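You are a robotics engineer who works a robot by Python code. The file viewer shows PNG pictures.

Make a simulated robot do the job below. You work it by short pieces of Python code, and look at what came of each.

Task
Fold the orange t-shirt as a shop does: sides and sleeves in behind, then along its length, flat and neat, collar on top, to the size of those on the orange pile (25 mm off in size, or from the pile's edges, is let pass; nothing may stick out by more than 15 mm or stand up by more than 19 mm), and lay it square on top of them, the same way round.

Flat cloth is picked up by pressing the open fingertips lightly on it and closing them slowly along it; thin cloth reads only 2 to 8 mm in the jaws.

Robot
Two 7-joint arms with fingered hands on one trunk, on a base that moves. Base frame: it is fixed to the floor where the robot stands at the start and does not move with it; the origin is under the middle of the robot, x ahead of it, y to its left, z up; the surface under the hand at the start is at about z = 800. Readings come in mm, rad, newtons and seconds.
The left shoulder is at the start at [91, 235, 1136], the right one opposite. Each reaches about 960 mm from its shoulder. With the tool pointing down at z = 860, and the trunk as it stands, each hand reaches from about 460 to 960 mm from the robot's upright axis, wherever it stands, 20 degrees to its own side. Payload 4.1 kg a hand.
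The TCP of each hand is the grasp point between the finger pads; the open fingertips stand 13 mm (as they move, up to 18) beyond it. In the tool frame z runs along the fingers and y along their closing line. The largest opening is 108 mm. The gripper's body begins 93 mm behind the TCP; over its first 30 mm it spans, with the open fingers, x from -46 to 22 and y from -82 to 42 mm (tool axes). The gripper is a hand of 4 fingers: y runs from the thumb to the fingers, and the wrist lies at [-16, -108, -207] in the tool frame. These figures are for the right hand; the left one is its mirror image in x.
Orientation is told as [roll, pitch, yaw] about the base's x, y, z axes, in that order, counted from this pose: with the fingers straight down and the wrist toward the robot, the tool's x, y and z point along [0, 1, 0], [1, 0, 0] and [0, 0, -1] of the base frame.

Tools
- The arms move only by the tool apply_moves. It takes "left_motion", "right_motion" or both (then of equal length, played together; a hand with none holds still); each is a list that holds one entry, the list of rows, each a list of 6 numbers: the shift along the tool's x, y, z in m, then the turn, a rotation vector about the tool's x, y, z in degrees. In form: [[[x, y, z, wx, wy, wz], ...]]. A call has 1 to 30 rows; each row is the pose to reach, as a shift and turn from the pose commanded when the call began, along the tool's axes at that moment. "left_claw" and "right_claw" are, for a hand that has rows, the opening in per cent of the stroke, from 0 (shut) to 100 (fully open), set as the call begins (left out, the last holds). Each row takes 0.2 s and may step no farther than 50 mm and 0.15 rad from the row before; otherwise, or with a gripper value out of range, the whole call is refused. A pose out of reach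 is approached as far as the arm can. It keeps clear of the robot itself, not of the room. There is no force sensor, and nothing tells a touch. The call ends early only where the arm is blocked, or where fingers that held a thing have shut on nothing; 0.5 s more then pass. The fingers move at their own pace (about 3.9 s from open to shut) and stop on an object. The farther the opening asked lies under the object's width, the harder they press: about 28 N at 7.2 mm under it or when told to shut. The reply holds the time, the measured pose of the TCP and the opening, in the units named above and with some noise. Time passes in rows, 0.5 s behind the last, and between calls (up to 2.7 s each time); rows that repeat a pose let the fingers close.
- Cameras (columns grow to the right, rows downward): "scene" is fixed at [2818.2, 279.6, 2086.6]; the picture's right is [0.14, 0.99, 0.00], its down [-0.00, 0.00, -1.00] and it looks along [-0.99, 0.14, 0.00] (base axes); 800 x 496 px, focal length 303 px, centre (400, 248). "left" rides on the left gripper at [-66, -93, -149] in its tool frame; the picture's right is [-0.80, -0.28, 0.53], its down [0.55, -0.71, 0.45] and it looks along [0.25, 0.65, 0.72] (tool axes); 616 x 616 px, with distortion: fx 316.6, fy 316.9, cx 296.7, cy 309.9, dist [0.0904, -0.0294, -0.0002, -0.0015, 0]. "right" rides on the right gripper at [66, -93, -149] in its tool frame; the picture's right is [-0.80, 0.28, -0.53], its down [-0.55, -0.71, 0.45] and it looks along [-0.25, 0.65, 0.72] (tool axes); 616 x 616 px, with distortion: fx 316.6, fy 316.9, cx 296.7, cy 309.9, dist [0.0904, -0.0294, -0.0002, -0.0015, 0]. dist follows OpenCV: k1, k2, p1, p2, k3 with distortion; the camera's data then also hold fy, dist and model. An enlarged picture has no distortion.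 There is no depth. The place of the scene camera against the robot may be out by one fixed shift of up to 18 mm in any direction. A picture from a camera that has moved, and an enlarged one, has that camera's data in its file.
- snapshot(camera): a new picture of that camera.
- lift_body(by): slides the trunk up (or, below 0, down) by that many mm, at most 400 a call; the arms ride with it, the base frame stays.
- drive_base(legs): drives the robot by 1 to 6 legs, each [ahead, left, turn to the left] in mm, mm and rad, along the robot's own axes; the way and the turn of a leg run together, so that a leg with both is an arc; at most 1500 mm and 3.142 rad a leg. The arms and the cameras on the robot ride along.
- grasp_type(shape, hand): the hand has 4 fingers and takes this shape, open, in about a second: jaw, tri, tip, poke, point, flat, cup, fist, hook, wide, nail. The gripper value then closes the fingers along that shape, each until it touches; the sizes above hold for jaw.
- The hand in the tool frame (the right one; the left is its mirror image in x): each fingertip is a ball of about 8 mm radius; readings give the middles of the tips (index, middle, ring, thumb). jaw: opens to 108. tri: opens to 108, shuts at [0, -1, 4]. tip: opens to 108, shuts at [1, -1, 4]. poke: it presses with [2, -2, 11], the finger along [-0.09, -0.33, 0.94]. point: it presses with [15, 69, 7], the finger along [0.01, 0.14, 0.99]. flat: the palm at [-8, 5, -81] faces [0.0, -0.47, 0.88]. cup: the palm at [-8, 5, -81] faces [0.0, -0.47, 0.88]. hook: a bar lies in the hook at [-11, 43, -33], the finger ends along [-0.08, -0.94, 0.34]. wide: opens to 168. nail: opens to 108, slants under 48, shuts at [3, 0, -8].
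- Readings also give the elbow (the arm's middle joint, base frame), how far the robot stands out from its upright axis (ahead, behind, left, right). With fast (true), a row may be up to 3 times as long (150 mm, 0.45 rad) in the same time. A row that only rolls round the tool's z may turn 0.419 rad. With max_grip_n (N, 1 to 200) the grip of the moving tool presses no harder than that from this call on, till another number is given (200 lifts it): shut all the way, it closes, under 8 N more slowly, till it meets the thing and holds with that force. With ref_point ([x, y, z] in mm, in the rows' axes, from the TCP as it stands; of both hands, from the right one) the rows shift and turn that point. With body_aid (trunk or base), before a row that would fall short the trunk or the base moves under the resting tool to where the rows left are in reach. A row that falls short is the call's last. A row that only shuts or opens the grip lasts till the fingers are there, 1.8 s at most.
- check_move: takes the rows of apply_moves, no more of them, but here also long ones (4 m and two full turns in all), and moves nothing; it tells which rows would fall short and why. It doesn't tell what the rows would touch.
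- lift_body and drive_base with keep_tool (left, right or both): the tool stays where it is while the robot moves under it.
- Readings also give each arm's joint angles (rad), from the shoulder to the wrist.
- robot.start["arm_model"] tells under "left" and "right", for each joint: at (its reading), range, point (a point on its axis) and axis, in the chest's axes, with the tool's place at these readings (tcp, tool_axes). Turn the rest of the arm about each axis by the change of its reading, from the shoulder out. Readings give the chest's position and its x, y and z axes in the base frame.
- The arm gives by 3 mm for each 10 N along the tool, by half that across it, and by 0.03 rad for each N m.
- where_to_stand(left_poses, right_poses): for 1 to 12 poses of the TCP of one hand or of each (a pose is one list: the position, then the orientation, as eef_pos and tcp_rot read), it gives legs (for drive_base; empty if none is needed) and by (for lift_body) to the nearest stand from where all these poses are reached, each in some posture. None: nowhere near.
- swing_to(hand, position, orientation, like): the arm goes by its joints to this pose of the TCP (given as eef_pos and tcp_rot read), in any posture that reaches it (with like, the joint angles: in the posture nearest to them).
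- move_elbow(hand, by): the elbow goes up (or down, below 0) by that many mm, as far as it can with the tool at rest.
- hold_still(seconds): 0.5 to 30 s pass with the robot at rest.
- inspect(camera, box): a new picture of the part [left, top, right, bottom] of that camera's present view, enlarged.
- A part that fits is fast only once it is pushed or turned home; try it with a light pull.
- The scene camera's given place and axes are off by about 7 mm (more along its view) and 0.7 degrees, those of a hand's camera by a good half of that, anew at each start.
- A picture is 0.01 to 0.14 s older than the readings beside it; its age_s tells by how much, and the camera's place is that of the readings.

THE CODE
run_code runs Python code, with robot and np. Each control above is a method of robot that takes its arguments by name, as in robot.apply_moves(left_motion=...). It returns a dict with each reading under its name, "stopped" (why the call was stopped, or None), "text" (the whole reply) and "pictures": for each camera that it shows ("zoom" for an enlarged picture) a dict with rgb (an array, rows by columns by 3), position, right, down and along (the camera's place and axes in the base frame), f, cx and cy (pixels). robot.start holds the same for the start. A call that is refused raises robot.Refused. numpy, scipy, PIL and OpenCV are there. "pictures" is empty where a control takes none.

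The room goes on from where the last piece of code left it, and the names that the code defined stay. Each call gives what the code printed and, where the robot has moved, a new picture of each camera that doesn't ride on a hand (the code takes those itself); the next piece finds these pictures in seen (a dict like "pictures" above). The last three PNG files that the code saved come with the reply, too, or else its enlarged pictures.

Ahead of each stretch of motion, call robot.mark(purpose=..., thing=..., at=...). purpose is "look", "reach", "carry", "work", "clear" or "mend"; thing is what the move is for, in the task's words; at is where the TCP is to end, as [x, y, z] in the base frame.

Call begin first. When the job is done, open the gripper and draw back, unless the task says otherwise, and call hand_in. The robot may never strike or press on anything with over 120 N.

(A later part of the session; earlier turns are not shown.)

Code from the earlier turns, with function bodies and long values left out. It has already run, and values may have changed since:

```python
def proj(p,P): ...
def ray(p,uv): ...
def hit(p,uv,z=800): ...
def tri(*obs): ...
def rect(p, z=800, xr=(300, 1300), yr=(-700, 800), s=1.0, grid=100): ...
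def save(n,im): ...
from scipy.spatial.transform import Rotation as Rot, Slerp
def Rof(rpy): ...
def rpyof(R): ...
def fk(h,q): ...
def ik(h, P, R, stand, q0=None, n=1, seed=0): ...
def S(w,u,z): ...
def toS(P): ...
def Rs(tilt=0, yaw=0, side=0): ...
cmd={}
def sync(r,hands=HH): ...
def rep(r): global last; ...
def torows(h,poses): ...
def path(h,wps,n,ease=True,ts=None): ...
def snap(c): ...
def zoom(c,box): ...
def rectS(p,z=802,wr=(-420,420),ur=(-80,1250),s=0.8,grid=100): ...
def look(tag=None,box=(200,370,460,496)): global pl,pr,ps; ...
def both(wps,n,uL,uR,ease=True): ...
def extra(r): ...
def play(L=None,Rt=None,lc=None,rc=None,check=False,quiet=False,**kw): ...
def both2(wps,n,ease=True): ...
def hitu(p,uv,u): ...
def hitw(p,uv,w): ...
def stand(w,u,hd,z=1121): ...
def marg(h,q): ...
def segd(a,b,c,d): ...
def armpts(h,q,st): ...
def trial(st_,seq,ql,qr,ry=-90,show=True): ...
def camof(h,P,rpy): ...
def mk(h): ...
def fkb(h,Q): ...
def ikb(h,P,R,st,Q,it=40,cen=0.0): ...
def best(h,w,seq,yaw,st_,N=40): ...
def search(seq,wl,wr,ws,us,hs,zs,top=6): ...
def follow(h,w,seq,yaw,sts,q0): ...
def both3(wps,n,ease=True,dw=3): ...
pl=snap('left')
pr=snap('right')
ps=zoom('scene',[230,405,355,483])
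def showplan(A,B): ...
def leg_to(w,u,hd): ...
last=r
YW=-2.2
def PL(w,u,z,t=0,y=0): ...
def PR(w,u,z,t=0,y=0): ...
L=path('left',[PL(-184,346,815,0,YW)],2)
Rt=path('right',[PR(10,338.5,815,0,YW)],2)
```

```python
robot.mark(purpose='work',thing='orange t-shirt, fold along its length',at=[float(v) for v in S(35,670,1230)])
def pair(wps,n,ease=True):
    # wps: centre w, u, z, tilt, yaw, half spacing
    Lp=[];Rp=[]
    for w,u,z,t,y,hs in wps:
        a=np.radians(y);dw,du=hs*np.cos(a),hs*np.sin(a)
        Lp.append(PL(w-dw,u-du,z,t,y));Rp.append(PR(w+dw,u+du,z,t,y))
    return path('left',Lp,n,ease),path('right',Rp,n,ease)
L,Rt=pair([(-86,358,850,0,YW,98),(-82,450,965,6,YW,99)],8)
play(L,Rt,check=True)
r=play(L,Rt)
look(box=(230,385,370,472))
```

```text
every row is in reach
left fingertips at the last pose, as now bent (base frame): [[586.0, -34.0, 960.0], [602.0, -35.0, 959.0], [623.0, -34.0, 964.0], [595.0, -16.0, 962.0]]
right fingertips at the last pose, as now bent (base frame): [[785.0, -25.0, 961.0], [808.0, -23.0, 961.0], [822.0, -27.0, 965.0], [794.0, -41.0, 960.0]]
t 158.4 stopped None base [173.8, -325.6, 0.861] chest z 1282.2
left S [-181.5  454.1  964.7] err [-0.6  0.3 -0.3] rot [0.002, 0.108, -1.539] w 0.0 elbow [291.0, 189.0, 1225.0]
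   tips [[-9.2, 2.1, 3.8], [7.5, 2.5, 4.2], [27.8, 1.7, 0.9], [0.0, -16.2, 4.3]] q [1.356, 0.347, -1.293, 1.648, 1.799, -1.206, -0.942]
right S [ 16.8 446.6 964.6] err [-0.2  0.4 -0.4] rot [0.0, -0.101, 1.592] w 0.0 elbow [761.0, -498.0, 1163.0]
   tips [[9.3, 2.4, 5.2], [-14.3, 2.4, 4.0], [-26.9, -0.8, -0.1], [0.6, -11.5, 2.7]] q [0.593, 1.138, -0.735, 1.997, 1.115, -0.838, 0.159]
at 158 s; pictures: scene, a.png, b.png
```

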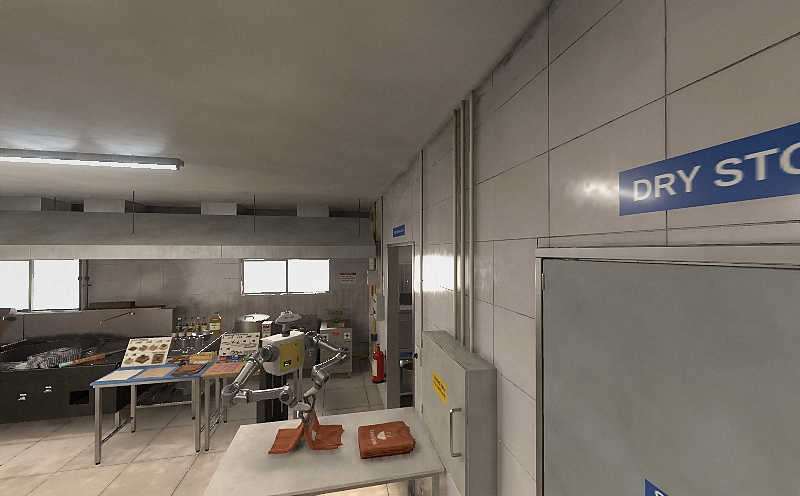

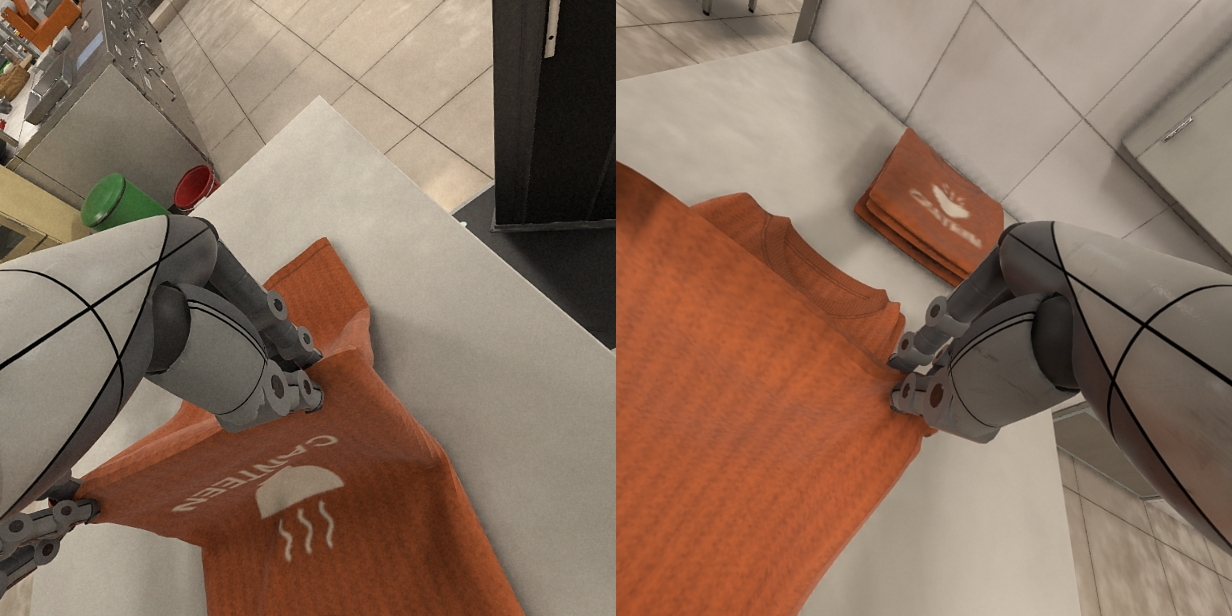

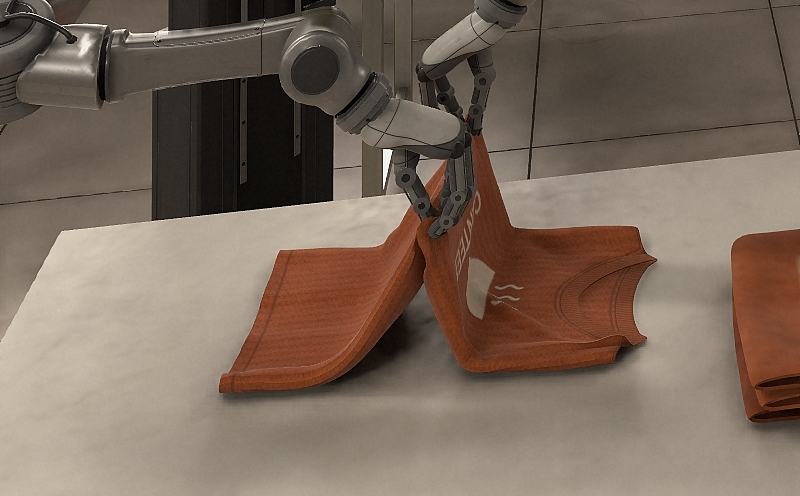

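```python
save('c',zoom('scene',[280,415,325,457])['rgb'])
L,Rt=pair([(-72,570,1090,14,-1.5,99),(-40,650,1190,20,-0.5,99),(-20,665,1235,22,0,99)],14)
play(L,Rt,check=True)
r=play(L,Rt)
look(box=(250,350,420,466))
```

```text
every row is in reach
left fingertips at the last pose, as now bent (base frame): [[633.0, 181.0, 1231.0], [650.0, 181.0, 1230.0], [670.0, 182.0, 1234.0], [641.0, 198.0, 1238.0]]
right fingertips at the last pose, as now bent (base frame): [[831.0, 199.0, 1232.0], [855.0, 199.0, 1232.0], [868.0, 195.0, 1236.0], [841.0, 186.0, 1228.0]]
t 162.5 stopped None base [173.8, -325.6, 0.861] chest z 1281.8
left S [-120.4  665.3 1235.1] err [-1.4  0.2  0.1] rot [-0.002, 0.387, -1.508] w 0.0 elbow [318.0, 158.0, 1401.0]
   tips [[-9.3, 0.7, 4.3], [7.5, 2.5, 4.2], [27.8, 1.7, 0.9], [0.0, -16.2, 4.3]] q [1.792, 0.379, -1.126, 0.997, 1.941, -1.759, -1.293]
right S [  78.3  665.1 1234.5] err [-0.7  0.  -0.5] rot [-0.003, -0.386, 1.632] w 0.0 elbow [772.0, -292.0, 1260.0]
   tips [[9.6, 4.2, 5.0], [-14.3, 2.4, 4.0], [-26.9, -0.8, -0.1], [0.6, -11.5, 2.7]] q [1.22, 0.838, -0.668, 1.429, 1.395, -0.97, -0.049]
at 163 s; pictures: scene, c.png, a.png, b.png
```

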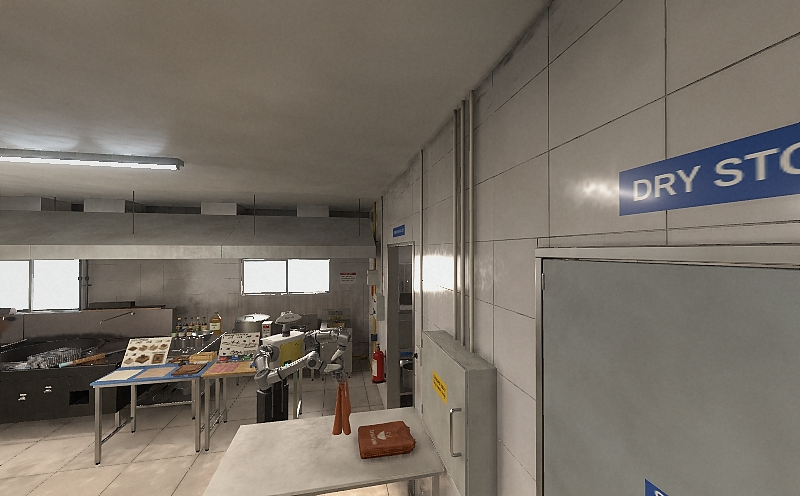

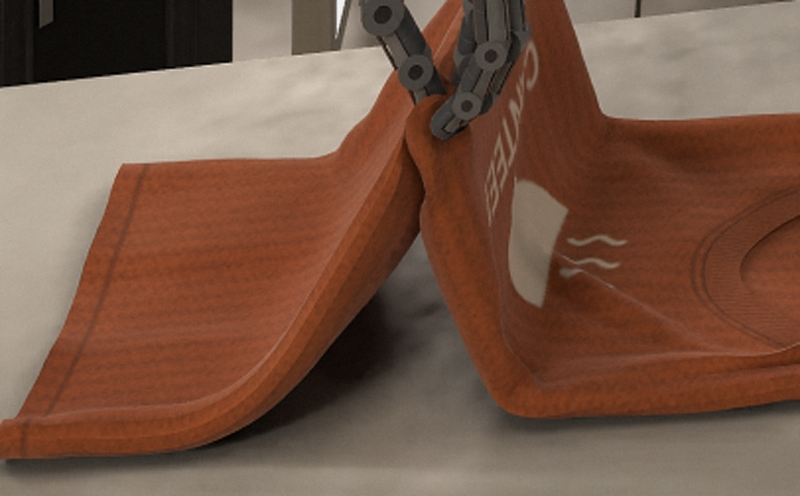

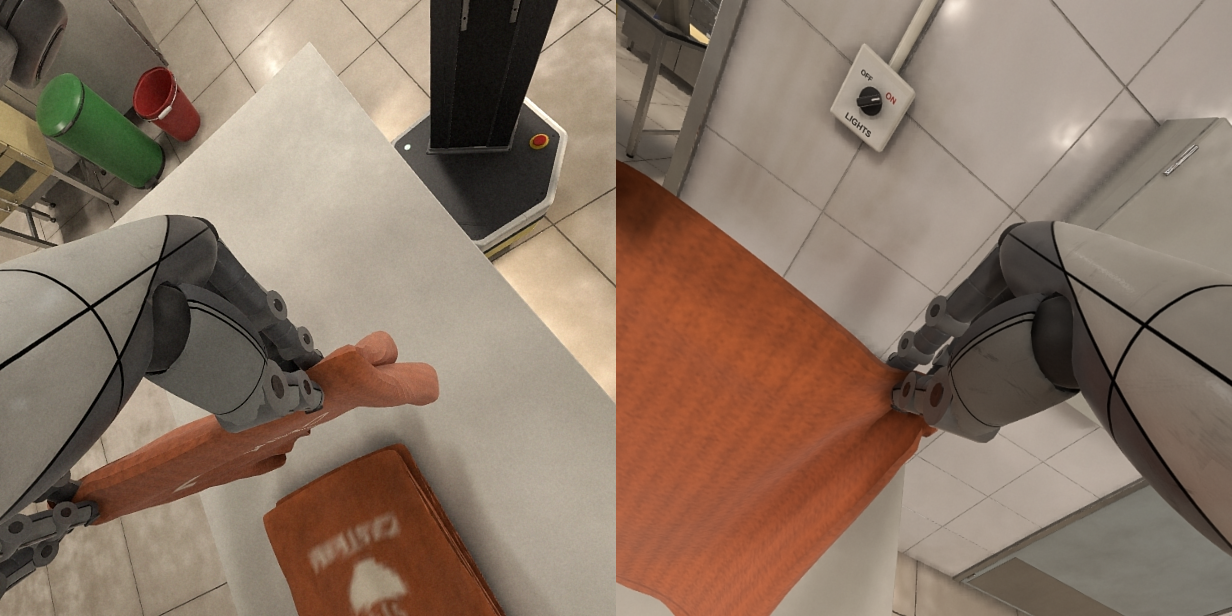

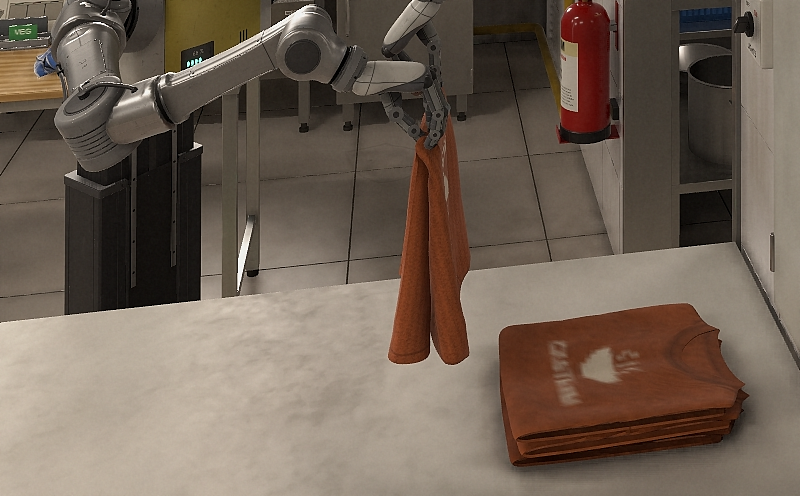

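```python
X,e=tri((pr,(252,100)),(ps,(737,25)));print('switch',toS(X),e)
print('wall',toS(hit(ps,(735,243),800)),toS(hit(ps,(799,325),800)))
bx,by,bh=last['robot x, y, heading'];Rb=Rot.from_euler('z',bh).as_matrix()
for zz in (100,150,200,250,300):
    print(zz,[(Rb.T@(hit(pl,uv,zz)-np.array([bx,by,0]))).round()[:2] for uv in [(431,150),(512,148),(567,132),(548,205)]])
# hanging ends
for uv in [(390,362),(427,360),(440,362),(468,360)]: print(uv,hitw(ps,uv,115))
save('a',zoom('scene',[320,375,365,445])['rgb'])
save('b',zoom('left',[230,300,460,530])['rgb'])
save('c',rectS(pl,z=853,wr=(-130,300),ur=(720,1200),s=1.8,grid=50))
```

```text
switch [-106.8 1180.  1300.9] [2.5, 2.5]
wall [-350.4 1238.1  800. ] [ -67.6 1278.4  800. ]
100 [array([-167., -126.]), array([-162.,  146.]), array([-211.,  294.]), array([ 48., 286.])]
150 [array([-135., -119.]), array([-130.,  142.]), array([-178.,  285.]), array([ 72., 277.])]
200 [array([-103., -113.]), array([-98., 138.]), array([-144.,  275.]), array([ 95., 268.])]
250 [array([ -72., -107.]), array([-67., 134.]), array([-111.,  265.]), array([119., 258.])]
300 [array([ -40., -100.]), array([-35., 130.]), array([-77., 256.]), array([143., 249.])]
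(390, 362) [115.  600.9 930.5]
(427, 360) [115.  653.9 926.8]
(440, 362) [115.  672.7 921.6]
(468, 360) [115.  713.3 919.5]
at 163 s; pictures: a.png, b.png, c.png
```

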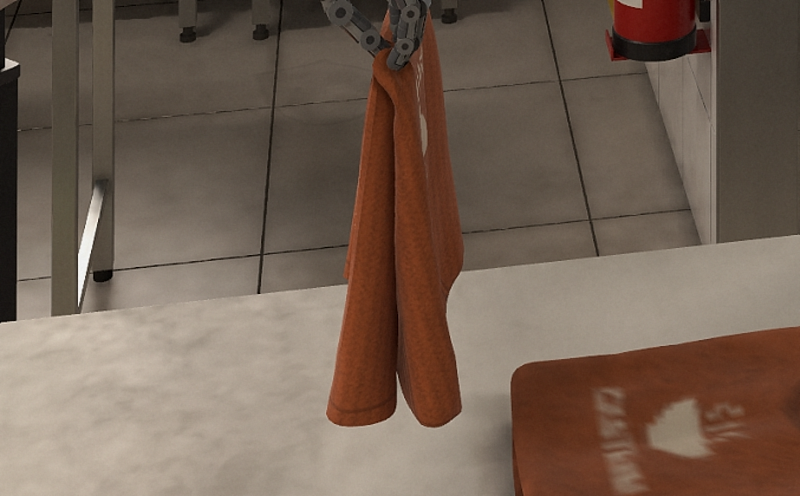

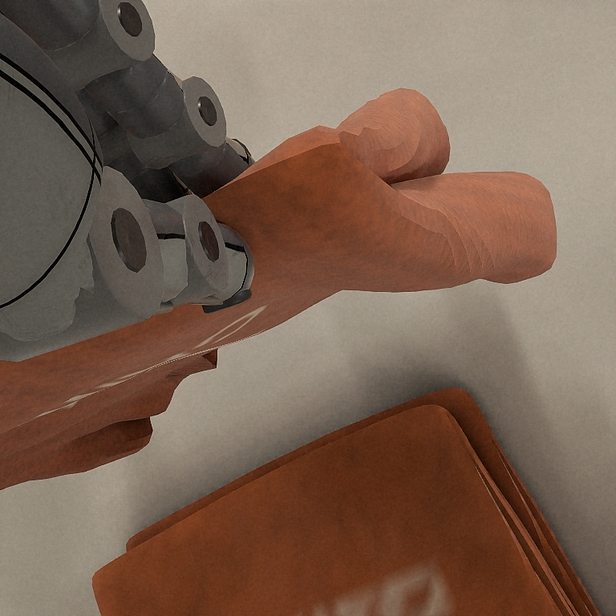

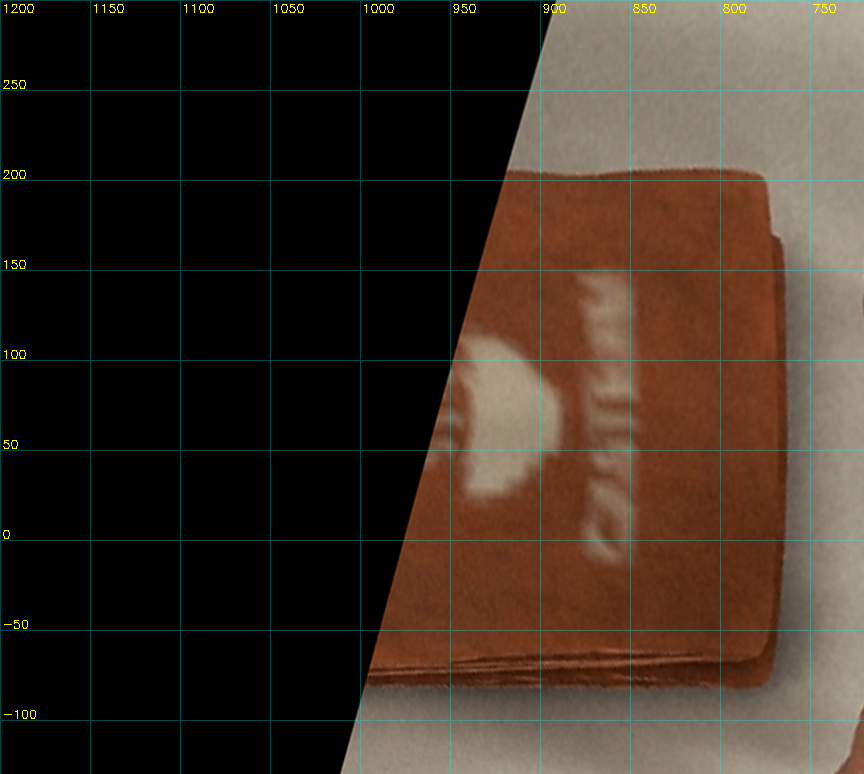

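```python
qa=zoom('right',[190,0,330,170]);qb=zoom('scene',[395,335,435,375])
save('a',qa['rgb']);save('b',qb['rgb'])
def showB(B,seq):
    l=follow('left',[-33]*len(seq),seq,-90,[B]*len(seq),[1.8,0.4,-1.3,1.2,2.0,-1.6,-1.2])
    r=follow('right',[165]*len(seq),seq,90,[B]*len(seq),[1.1,0.8,-0.7,1.5,1.3,-0.6,0.0])
    for s_,a,b in zip(seq,l,r):
        print(s_,'L',a[:3],toS(a[3][3]).round(),toS(a[3][5]).round(),'\n        R',b[:3],toS(b[3][3]).round(),toS(b[3][5]).round())
sq=[(1040,1235,45),(1150,1195,50),(970,1030,50),(797,888,50)]
for B in [(-490,560,46,1282),(-520,520,46,1282),(-490,480,46,1282)]:
    print(B);showB(B,sq)
```

```text
(-490, 560, 46, 1282)
(1040, 1235, 45) L (array([ 1.98,  0.51, -1.53,  1.44,  1.92, -1.52, -1.09]), 0, 0.49) [-354. 1037. 1473.] [ -17.  970. 1458.] 
        R (array([ 0.96,  0.88, -0.63,  1.7 ,  1.16, -0.5 ,  0.14]), 0, 0.81) [ 108.  502. 1189.] [ 181.  817. 1305.]
(1150, 1195, 50) L (array([ 1.91,  0.54, -1.66,  1.31,  1.82, -1.44, -1.27]), 0, 0.56) [-359. 1058. 1446.] [ -17. 1061. 1411.] 
        R (array([ 1.08,  0.64, -0.76,  1.35,  1.23, -0.3 , -0.06]), 0, 1.04) [  81.  599. 1181.] [ 181.  922. 1245.]
(970, 1030, 50) L (array([ 1.83,  0.31, -1.77,  1.63,  1.65, -1.23, -0.74]), 0, 0.71) [-298. 1018. 1389.] [ -17.  881. 1246.] 
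        R (array([ 0.68,  0.97, -0.9 ,  1.71,  1.12,  0.06,  0.02]), 0, 0.81) [  87.  416. 1130.] [ 181.  742. 1080.]
(797, 888, 50) L (array([ 1.64, -0.09, -1.82,  1.49,  1.46, -1.22, -0.43]), 0, 0.31) [-234.  916. 1271.] [ -17.  708. 1104.] 
        R (array([ 0.52,  1.18, -1.28,  1.65,  1.  ,  0.63,  0.08]), 0, 0.86) [  73.  323. 1151.] [181. 569. 938.]
(-520, 520, 46, 1282)
(1040, 1235, 45) L (array([ 1.95,  0.43, -1.54,  1.2 ,  1.9 , -1.55, -1.25]), 0, 0.46) [-360.  984. 1456.] [ -17.  970. 1458.] 
        R (array([ 1.06,  0.8 , -0.66,  1.49,  1.33, -0.5 , -0.07]), 0, 1.02) [  75.  506. 1204.] [ 181.  817. 1305.]
(1150, 1195, 50) L (array([ 1.87,  0.42, -1.66,  1.  ,  1.82, -1.48, -1.47]), 0, 0.53) [-354.  996. 1420.] [ -17. 1061. 1411.] 
        R (array([ 1.2 ,  0.53, -0.68,  1.03,  1.66, -0.38, -0.57]), 0, 0.93) [  32.  614. 1208.] [ 181.  922. 1245.]
(970, 1030, 50) L (array([ 1.8 ,  0.28, -1.77,  1.45,  1.68, -1.24, -0.9 ]), 0, 0.69) [-322.  975. 1374.] [ -17.  881. 1246.] 
        R (array([ 0.68,  0.78, -0.57,  1.51,  1.82, -0.3 , -0.8 ]), 0, 1.0) [  40.  429. 1093.] [ 181.  742. 1080.]
(797, 888, 50) L (array([ 1.62, -0.08, -1.82,  1.36,  1.49, -1.21, -0.58]), 0, 0.32) [-266.  881. 1266.] [ -17.  708. 1104.] 
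        R (array([ 0.22,  0.69, -0.13,  1.49,  2.1 , -0.67, -1.38]), 0, 0.76) [ -50.  323. 1002.] [181. 569. 938.]
(-490, 480, 46, 1282)
(1040, 1235, 45) L (array([ 1.93,  0.54, -1.55,  1.28,  1.89, -1.54, -1.28]), 0, 0.46) [-360.  973. 1457.] [ -17.  970. 1458.] 
        R (array([ 1.1 ,  0.71, -0.69,  1.46,  1.18, -0.49,  0.04]), 0, 1.06) [  93.  502. 1200.] [ 181.  817. 1305.]
(1150, 1195, 50) L (array([ 1.85,  0.51, -1.66,  1.05,  1.8 , -1.47, -1.51]), 0, 0.54) [-351.  982. 1421.] [ -17. 1061. 1411.] 
        R (array([ 1.27,  0.45, -0.77,  0.95,  1.68, -0.31, -0.55]), 0, 0.85) [  44.  607. 1223.] [ 181.  922. 1245.]
(970, 1030, 50) L (array([ 1.77,  0.4 , -1.78,  1.54,  1.63, -1.23, -0.91]), 0, 0.78) [-322.  969. 1378.] [ -17.  881. 1246.] 
        R (array([ 0.84,  0.82, -0.99,  1.51,  1.23,  0.06, -0.07]), 0, 1.0) [  88.  415. 1133.] [ 181.  742. 1080.]
(797, 888, 50) L (array([ 1.62,  0.05, -1.85,  1.52,  1.44, -1.18, -0.53]), 0, 0.45) [-254.  885. 1279.] [ -17.  708. 1104.] 
        R (array([ 0.63,  1.04, -1.29,  1.57,  1.08,  0.54,  0.04]), 0, 0.95) [  81.  302. 1130.] [181. 569. 938.]
at 163 s; pictures: a.png, b.png
```

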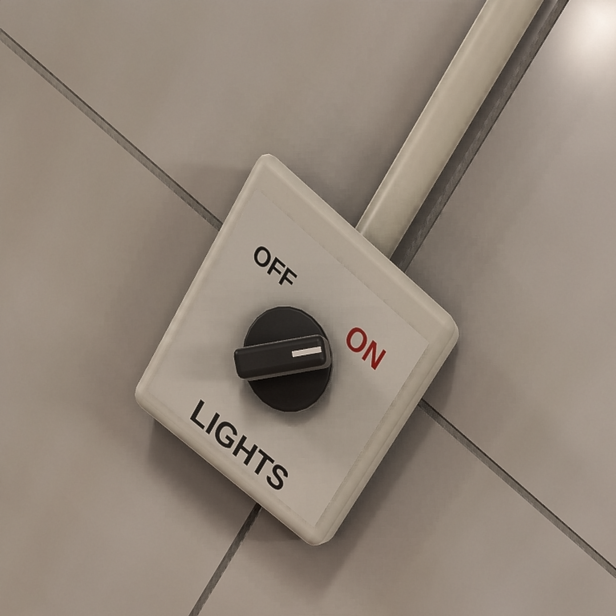

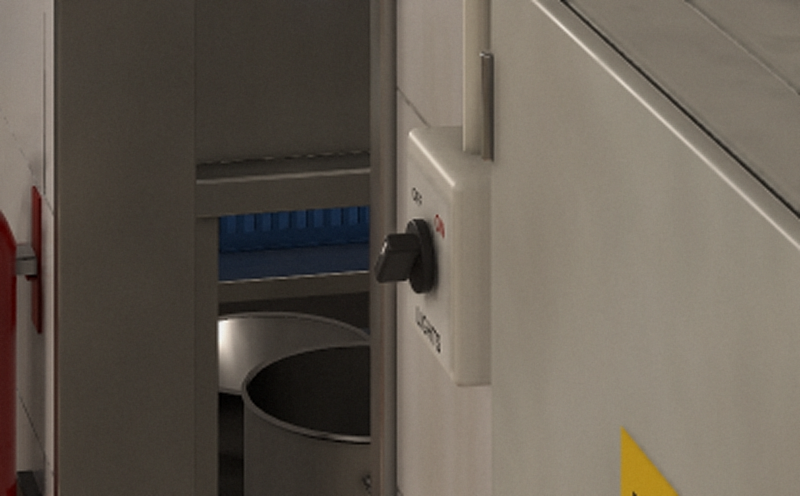

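```python
for n,a,b in [('hinge',(pr,(565,160)),(qb,(487,105))),('knob',(qa,(282,356)),(qb,(385,258))),('box TL',(qa,(265,158)),(qb,(410,133))),('box BR',(qa,(315,540)),(qb,(452,380)))]:
    X,e=tri(a,b);print(n,toS(X),e)
qc=zoom('scene',[400,320,500,496]);save('a',qc['rgb'])
save('b',zoom('right',[380,60,616,296])['rgb'])
```

```text
hinge [ 345.2 1114.2 1531.5] [4.2, 4.2]
knob [-105.  1179.2 1301.7] [2.6, 2.6]
box TL [-156.8 1208.5 1357.4] [2.9, 2.9]
box BR [ -54.2 1206.  1245.9] [3.2, 3.2]
at 163 s; pictures: a.png, b.png
```

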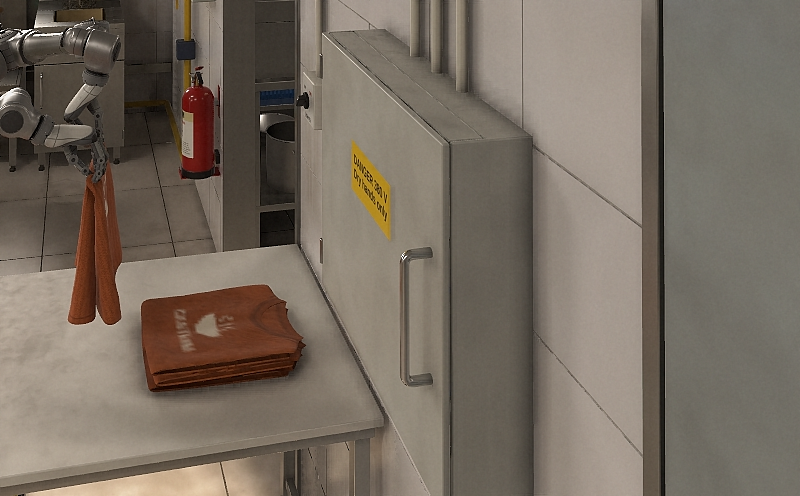

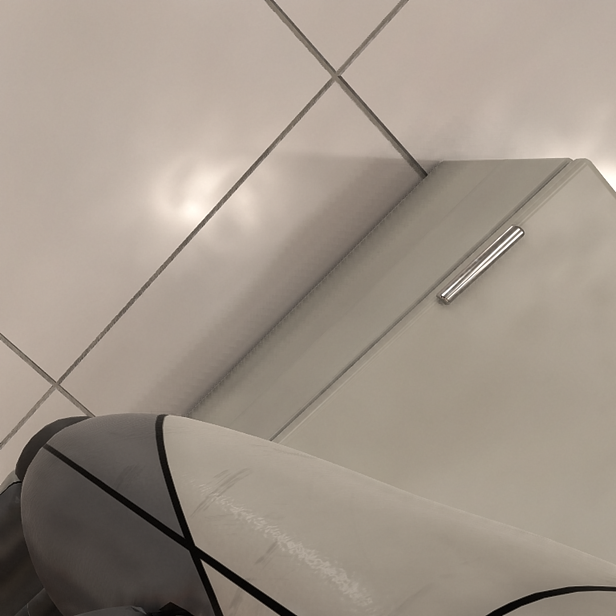

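```python
robot.mark(purpose='carry',thing='orange t-shirt, to the orange pile',at=[float(v) for v in S(165,1025,1238)])
L,Rt=pair([(-58,675,1238,45,0.3,99)],6)
play(L,Rt,check=True)
r=play(L,Rt)
r=robot.drive_base(legs=[leg_to(-495,540,46)]);extra(r);sync(r);rep(r)
look(box=(290,350,460,466))
save('c',np.hstack([rectS(pl,z=853,wr=(-130,300),ur=(720,1200),s=1.2,grid=50),rectS(pr,z=853,wr=(-130,300),ur=(720,1200),s=1.2,grid=50)]))
```

```text
every row is in reach
left fingertips at the last pose, as now bent (base frame): [[595.0, 189.0, 1234.0], [612.0, 191.0, 1232.0], [632.0, 190.0, 1236.0], [603.0, 203.0, 1247.0]]
right fingertips at the last pose, as now bent (base frame): [[792.0, 209.0, 1237.0], [816.0, 208.0, 1237.0], [830.0, 204.0, 1238.0], [802.0, 197.0, 1228.0]]
t 165.7 stopped None base [173.8, -325.6, 0.861] chest z 1281.8
left S [-159.8  674.5 1238. ] err [-2.7 -0.2  0. ] rot [0.0, 0.789, -1.501] w 0.0 elbow [283.0, 180.0, 1428.0]
   tips [[-8.7, 1.8, 4.3], [10.6, 3.0, 4.8], [28.1, 1.4, 1.7], [0.3, -14.9, 4.4]] q [1.841, 0.508, -1.302, 1.445, 1.754, -1.696, -1.04]
right S [  40.1  675.4 1237.4] err [-0.9 -0.2 -0.6] rot [-0.003, -0.782, 1.641] w 0.0 elbow [764.0, -331.0, 1174.0]
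   tips [[9.6, 4.2, 5.0], [-14.3, 2.4, 4.0], [-26.9, -0.8, -0.1], [0.8, -10.3, 3.0]] q [0.955, 0.808, -0.538, 1.677, 1.175, -0.592, 0.051]
t 169.3 stopped None base [274.3, 35.3, 0.862] chest z 1281.8
left S [ -33.9 1027.6 1238. ] err [0. 0. 0.] rot [0.0, 0.789, -1.499] w 0.0 elbow [386.0, 540.0, 1428.0]
   tips [[-8.7, 1.8, 4.3], [10.6, 3.0, 4.8], [28.1, 1.4, 1.7], [0.3, -14.9, 4.4]] q [1.843, 0.506, -1.302, 1.447, 1.754, -1.696, -1.038]
right S [ 165.8 1029.9 1237.8] err [0. 0. 0.] rot [-0.003, -0.782, 1.642] w 0.0 elbow [868.0, 31.0, 1174.0]
   tips [[9.6, 4.2, 5.0], [-14.3, 2.4, 4.0], [-26.9, -0.8, -0.1], [0.8, -10.3, 3.0]] q [0.956, 0.808, -0.538, 1.677, 1.175, -0.592, 0.051]
at 170 s; pictures: scene, a.png, b.png, c.png
```

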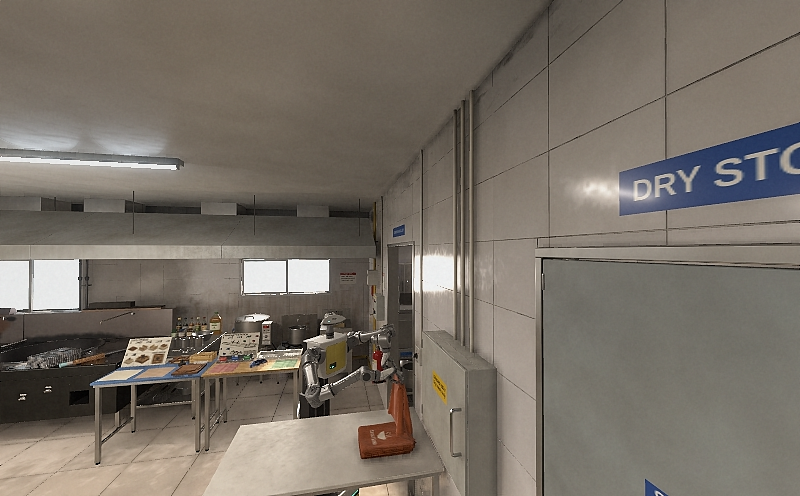

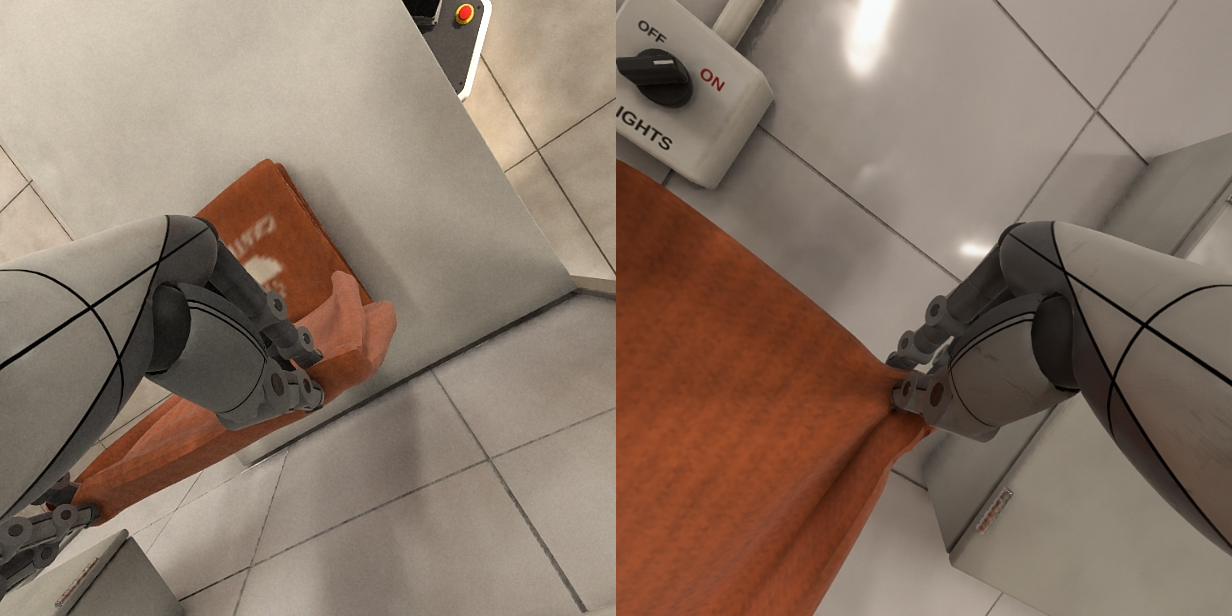

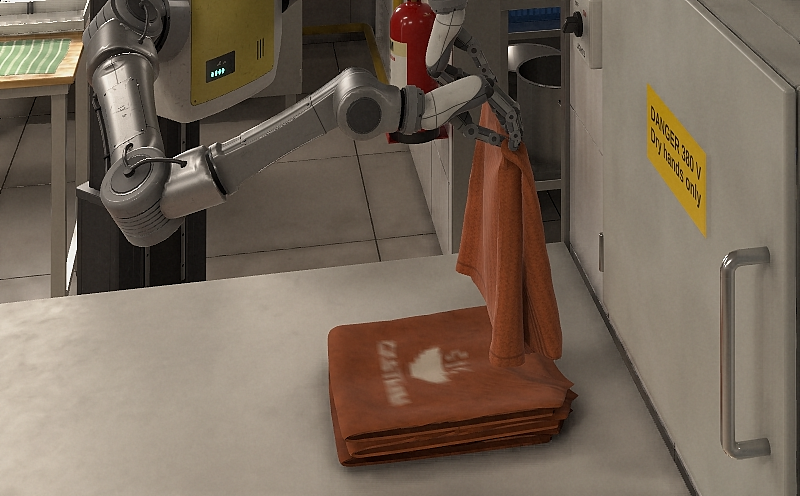

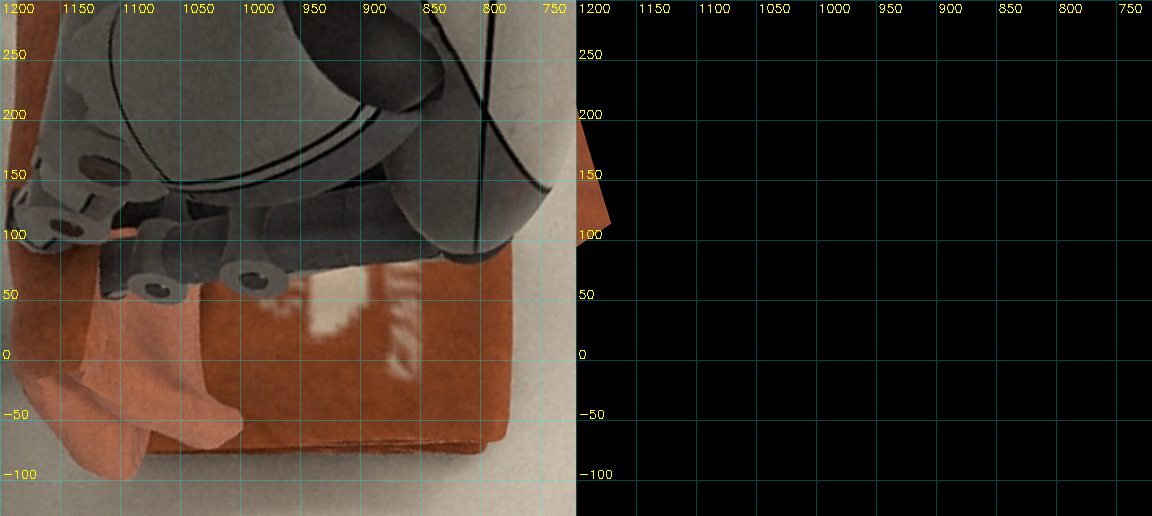

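```python
pl=snap('left');pr=snap('right')
qa=zoom('scene',[380,375,425,445]);qb=zoom('left',[260,240,420,400])
save('a',qa['rgb']);save('b',qb['rgb']);save('c',pl['rgb'])
print(toS(pl['position']),toS(pr['position']))
for n,uv in dict(hemcone=(338,271),hemcone2=(359,288),chestcone=(390,301),chestcone2=(397,320)).items(): print(n,[toS(hit(pl,uv,zz)) for zz in (920,935)])
print(cmd['left'][0],toS(cmd['left'][0]),toS(cmd['right'][0]))
```

```text
[ -99.3  985.8 1408.9] [ 100.5  858.4 1277.3]
hemcone [array([-62.5, 999.3, 920. ]), array([-63.6, 998.9, 935. ])]
hemcone2 [array([ -74.1, 1038.6,  920. ]), array([ -74.9, 1037. ,  935. ])]
chestcone [array([-100.9, 1080.5,  920. ]), array([-100.8, 1077.6,  935. ])]
chestcone2 [array([ -93.8, 1110.6,  920. ]), array([ -93.9, 1106.8,  935. ])]
[ 707.   549.4 1238. ] [ -33.9 1027.6 1238. ] [ 165.8 1029.9 1237.8]
at 171 s; pictures: a.png, b.png, c.png
```

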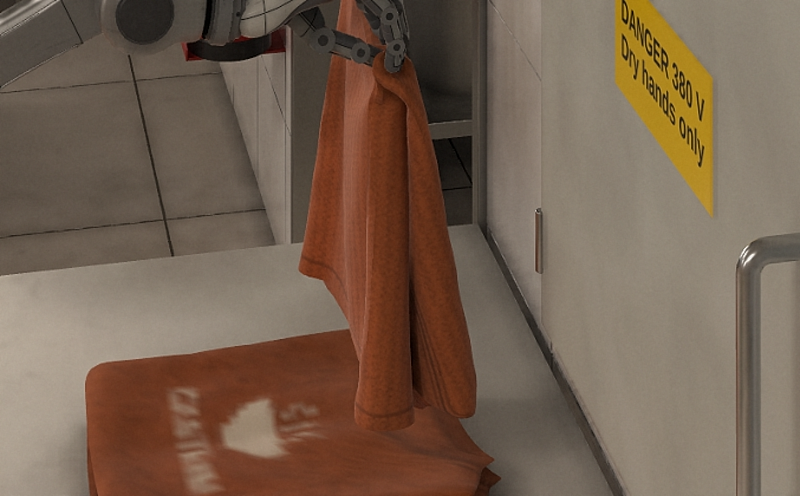

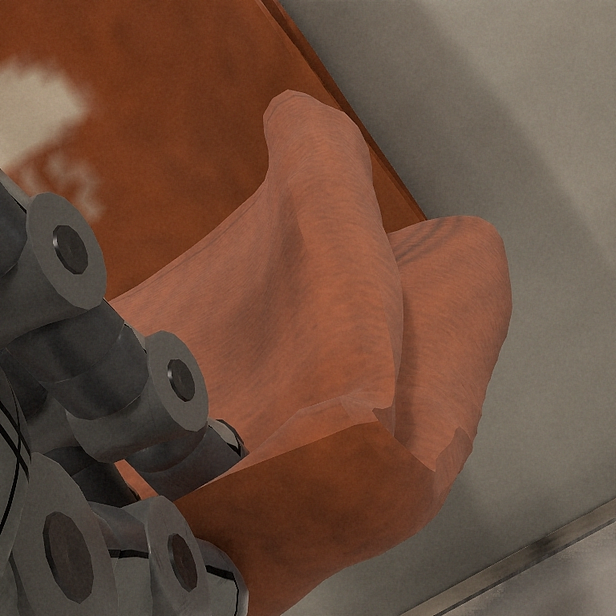

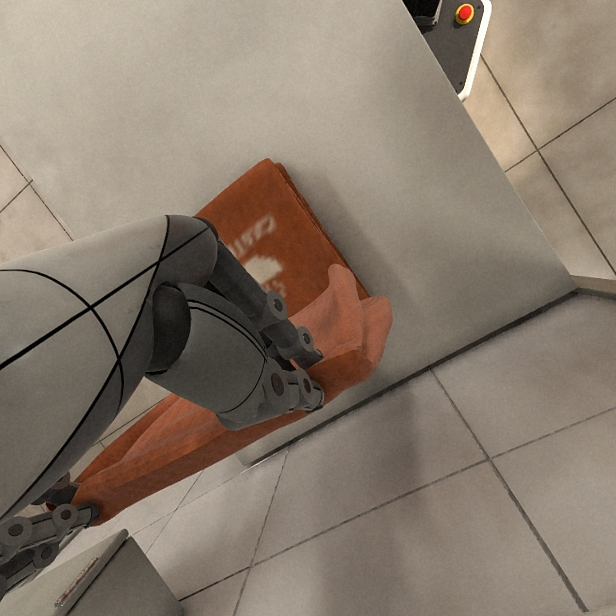

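```python
cA=camof('left',S(-120.4,665.3,1235.1),[-0.002,0.387,-1.508])
k=230/616
for n,uv,zz in [('chest near',(556,225),925),('hem near',(447,140),930),('tip a',(216,357),892),('b',(165,412),905),('far corner',(151,440),925),('far2',(60,472),980)]:
    px=(230+uv[0]*k,300+uv[1]*k);print(n,toS(hit(cA,px,zz))-np.array([-21,665,0]))
print('scene now')
for n,uv,ws in [('hem far corner',(385,428),(185,200,215)),('chest far corner',(468,417),(170,185,200)),('hem near',(300,270),(-62,-72))]:
    print(n,[hitw(qa,uv,w) for w in ws])
save('a',zoom('right',[0,400,330,616])['rgb'])
save('b',zoom('left',[30,360,290,560])['rgb'])
```

```text
chest near [-155.    57.6  925. ]
hem near [-133.9   -3.4  930. ]
tip a [ 56.4  34.6 892. ]
b [ 96.   46.9 905. ]
far corner [101.   55.4 925. ]
far2 [126.6  44.3 980. ]
scene now
hem far corner [array([ 185. , 1017.6,  915.8]), array([ 200. , 1014.5,  925.2]), array([ 215. , 1011.4,  934.6])]
chest far corner [array([ 170. , 1097.3,  906.7]), array([ 185. , 1093.5,  916.1]), array([ 200. , 1089.8,  925.5])]
hem near [array([-62. , 982.8, 929.1]), array([-72. , 984.5, 923.7])]
at 171 s; pictures: a.png, b.png
```

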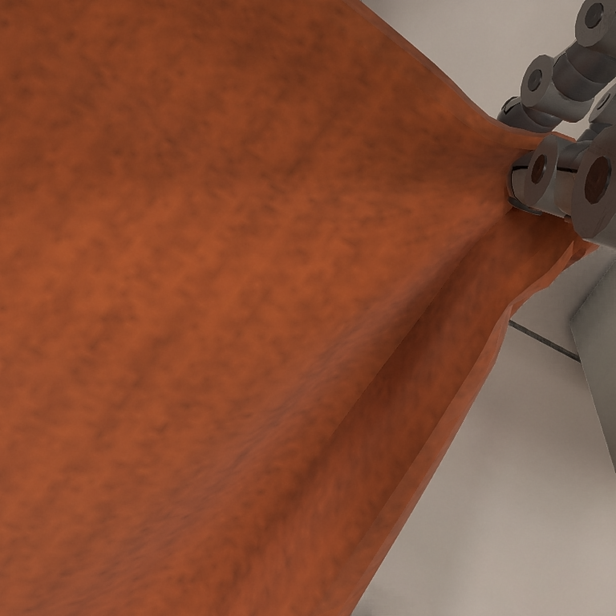

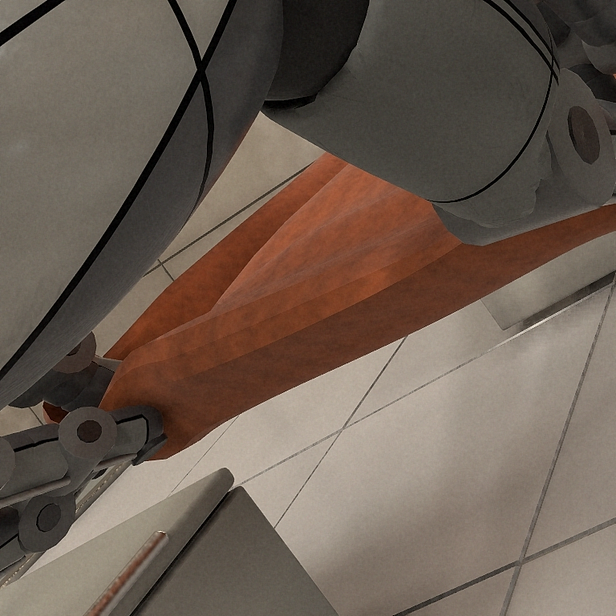

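```python
def pair2(wps,n,ease=True,ts=None):
    # centre w,u,z,tilt,yaw,dz(right above left)
    Lp=[];Rp=[]
    for w,u,z,t,y,dz in wps:
        a=np.radians(y);dw,du=99.5*np.cos(a),99.5*np.sin(a)
        Lp.append(PL(w-dw,u-du,z-dz/2,t,y));Rp.append(PR(w+dw,u+du,z+dz/2,t,y))
    if ts is None:
        c=np.array([(cmd['left'][0]+cmd['right'][0])/2]+[S(*x[:3]) for x in wps]);d=np.linalg.norm(np.diff(c,axis=0),axis=1)+1e-6;ts=np.r_[0,np.cumsum(d)]/d.sum()
    return path('left',Lp,n,ease,ts),path('right',Rp,n,ease,ts)
robot.mark(purpose='carry',thing='orange t-shirt, lay it on the orange pile',at=[float(v) for v in S(166,800,890)])
L,Rt=pair2([(65,1095,1228,48,0.8,6),(64,1130,1195,50,0.8,8)],8)
play(L,Rt,check=True)
r=play(L,Rt)
look(box=(350,360,450,466))
save('c',zoom('left',[240,220,440,420])['rgb'])
```

```text
every row is in reach
left fingertips at the last pose, as now bent (base frame): [[690.0, 651.0, 1187.0], [709.0, 653.0, 1185.0], [727.0, 653.0, 1189.0], [698.0, 663.0, 1200.0]]
right fingertips at the last pose, as now bent (base frame): [[887.0, 671.0, 1199.0], [911.0, 671.0, 1198.0], [924.0, 666.0, 1199.0], [897.0, 661.0, 1190.0]]
t 173.3 stopped None base [274.3, 35.3, 0.862] chest z 1281.8
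left S [ -35.6 1128.6 1191.5] err [-0.1 -0.   0.5] rot [0.002, 0.871, -1.492] w 0.0 elbow [372.0, 563.0, 1393.0]
   tips [[-8.7, 1.8, 4.3], [10.6, 3.0, 4.8], [28.1, 1.4, 1.7], [0.3, -14.9, 4.4]] q [1.744, 0.543, -1.374, 1.347, 1.595, -1.642, -1.208]
right S [ 164.  1131.3 1199. ] err [ 0.5 -0.   0. ] rot [-0.002, -0.873, 1.649] w 0.0 elbow [834.0, 116.0, 1165.0]
   tips [[9.6, 4.2, 5.0], [-14.3, 2.4, 4.0], [-26.9, -0.8, -0.1], [0.8, -10.3, 3.0]] q [1.052, 0.588, -0.613, 1.354, 1.26, -0.414, -0.19]
at 174 s; pictures: scene, a.png, b.png, c.png
```

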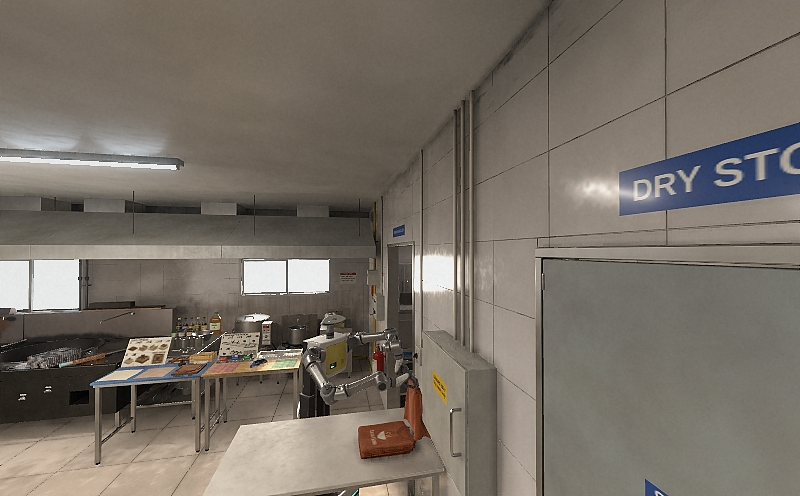

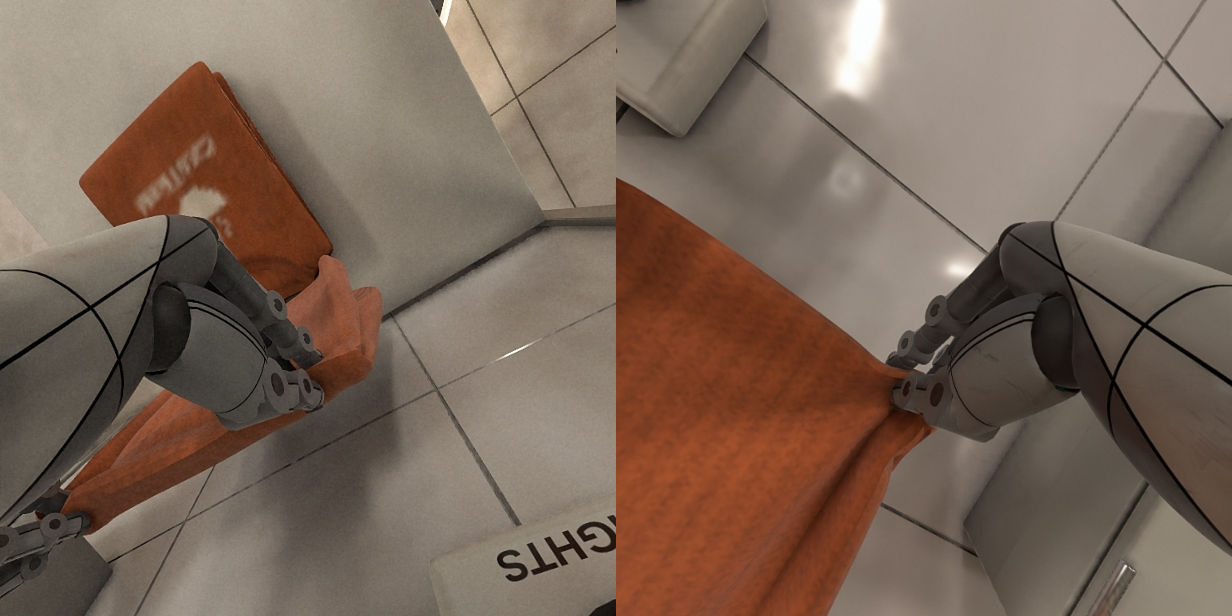

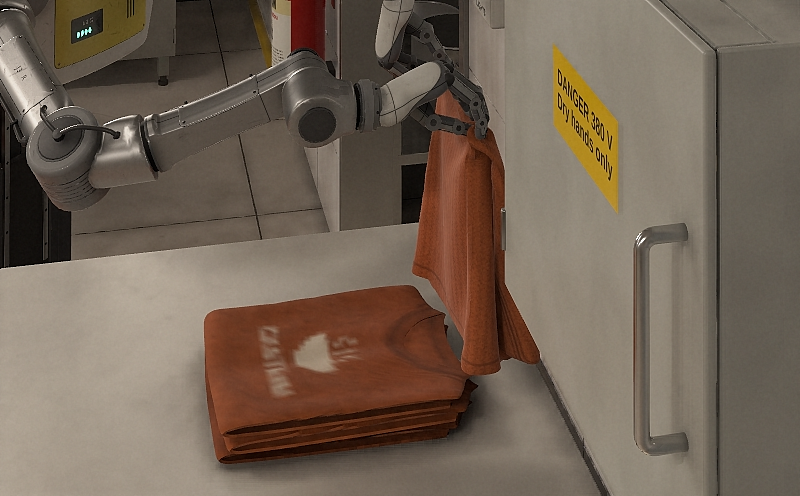

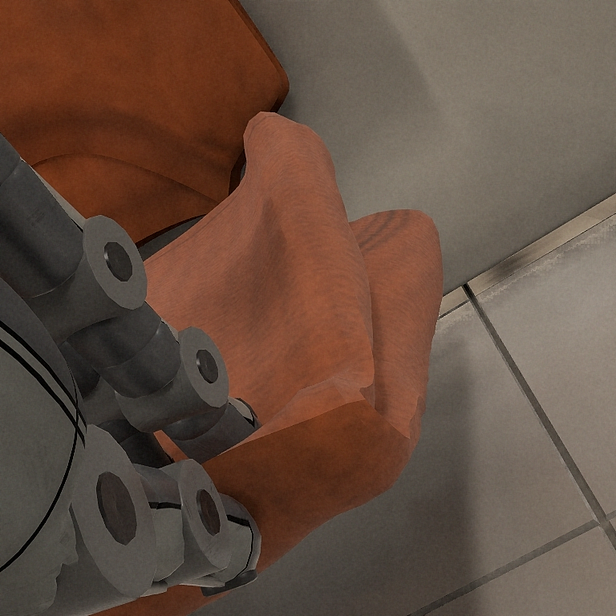

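```python
wps=[(64,1108,1168,50,0.8,8),(71,1080,1146,50,0.8,7),(78,1045,1118,50,0.8,6),(76,950,1028,50,0.8,4),(71,875,958,50,0.8,3),(68,815,902,50,0.8,3)]
L3,R3=pair2(wps,24)
play(L3,R3,check=True)
r=play(L3[:13],R3[:13])
look(box=(335,385,440,480))
save('c',rectS(pl,z=865,wr=(-160,300),ur=(720,1250),s=1.6,grid=50))
```

```text
every row is in reach
left fingertips at the last pose, as now bent (base frame): [[714.0, 337.0, 896.0], [733.0, 339.0, 895.0], [751.0, 339.0, 899.0], [722.0, 349.0, 909.0]]
right fingertips at the last pose, as now bent (base frame): [[911.0, 357.0, 903.0], [935.0, 357.0, 903.0], [949.0, 352.0, 904.0], [921.0, 347.0, 894.0]]
t 178.1 stopped None base [274.3, 35.3, 0.862] chest z 1281.0
left S [ -23.2  954.7 1031.4] err [-0.1  0.1 -0.2] rot [0.002, 0.871, -1.492] w 0.0 elbow [432.0, 526.0, 1315.0]
   tips [[-8.7, 1.8, 4.3], [10.6, 3.0, 4.8], [28.1, 1.4, 1.7], [0.3, -14.9, 4.4]] q [1.618, 0.312, -1.503, 1.581, 1.456, -1.499, -0.757]
right S [ 176.3  957.2 1035.4] err [ 0.5 -0.1 -0.3] rot [-0.002, -0.873, 1.648] w 0.0 elbow [833.0, -60.0, 1078.0]
   tips [[9.6, 4.2, 5.0], [-14.3, 2.4, 4.0], [-26.9, -0.8, -0.1], [0.8, -10.3, 3.0]] q [0.578, 0.812, -0.496, 1.67, 1.648, -0.321, -0.646]
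at 178 s; pictures: scene, a.png, b.png, c.png
```

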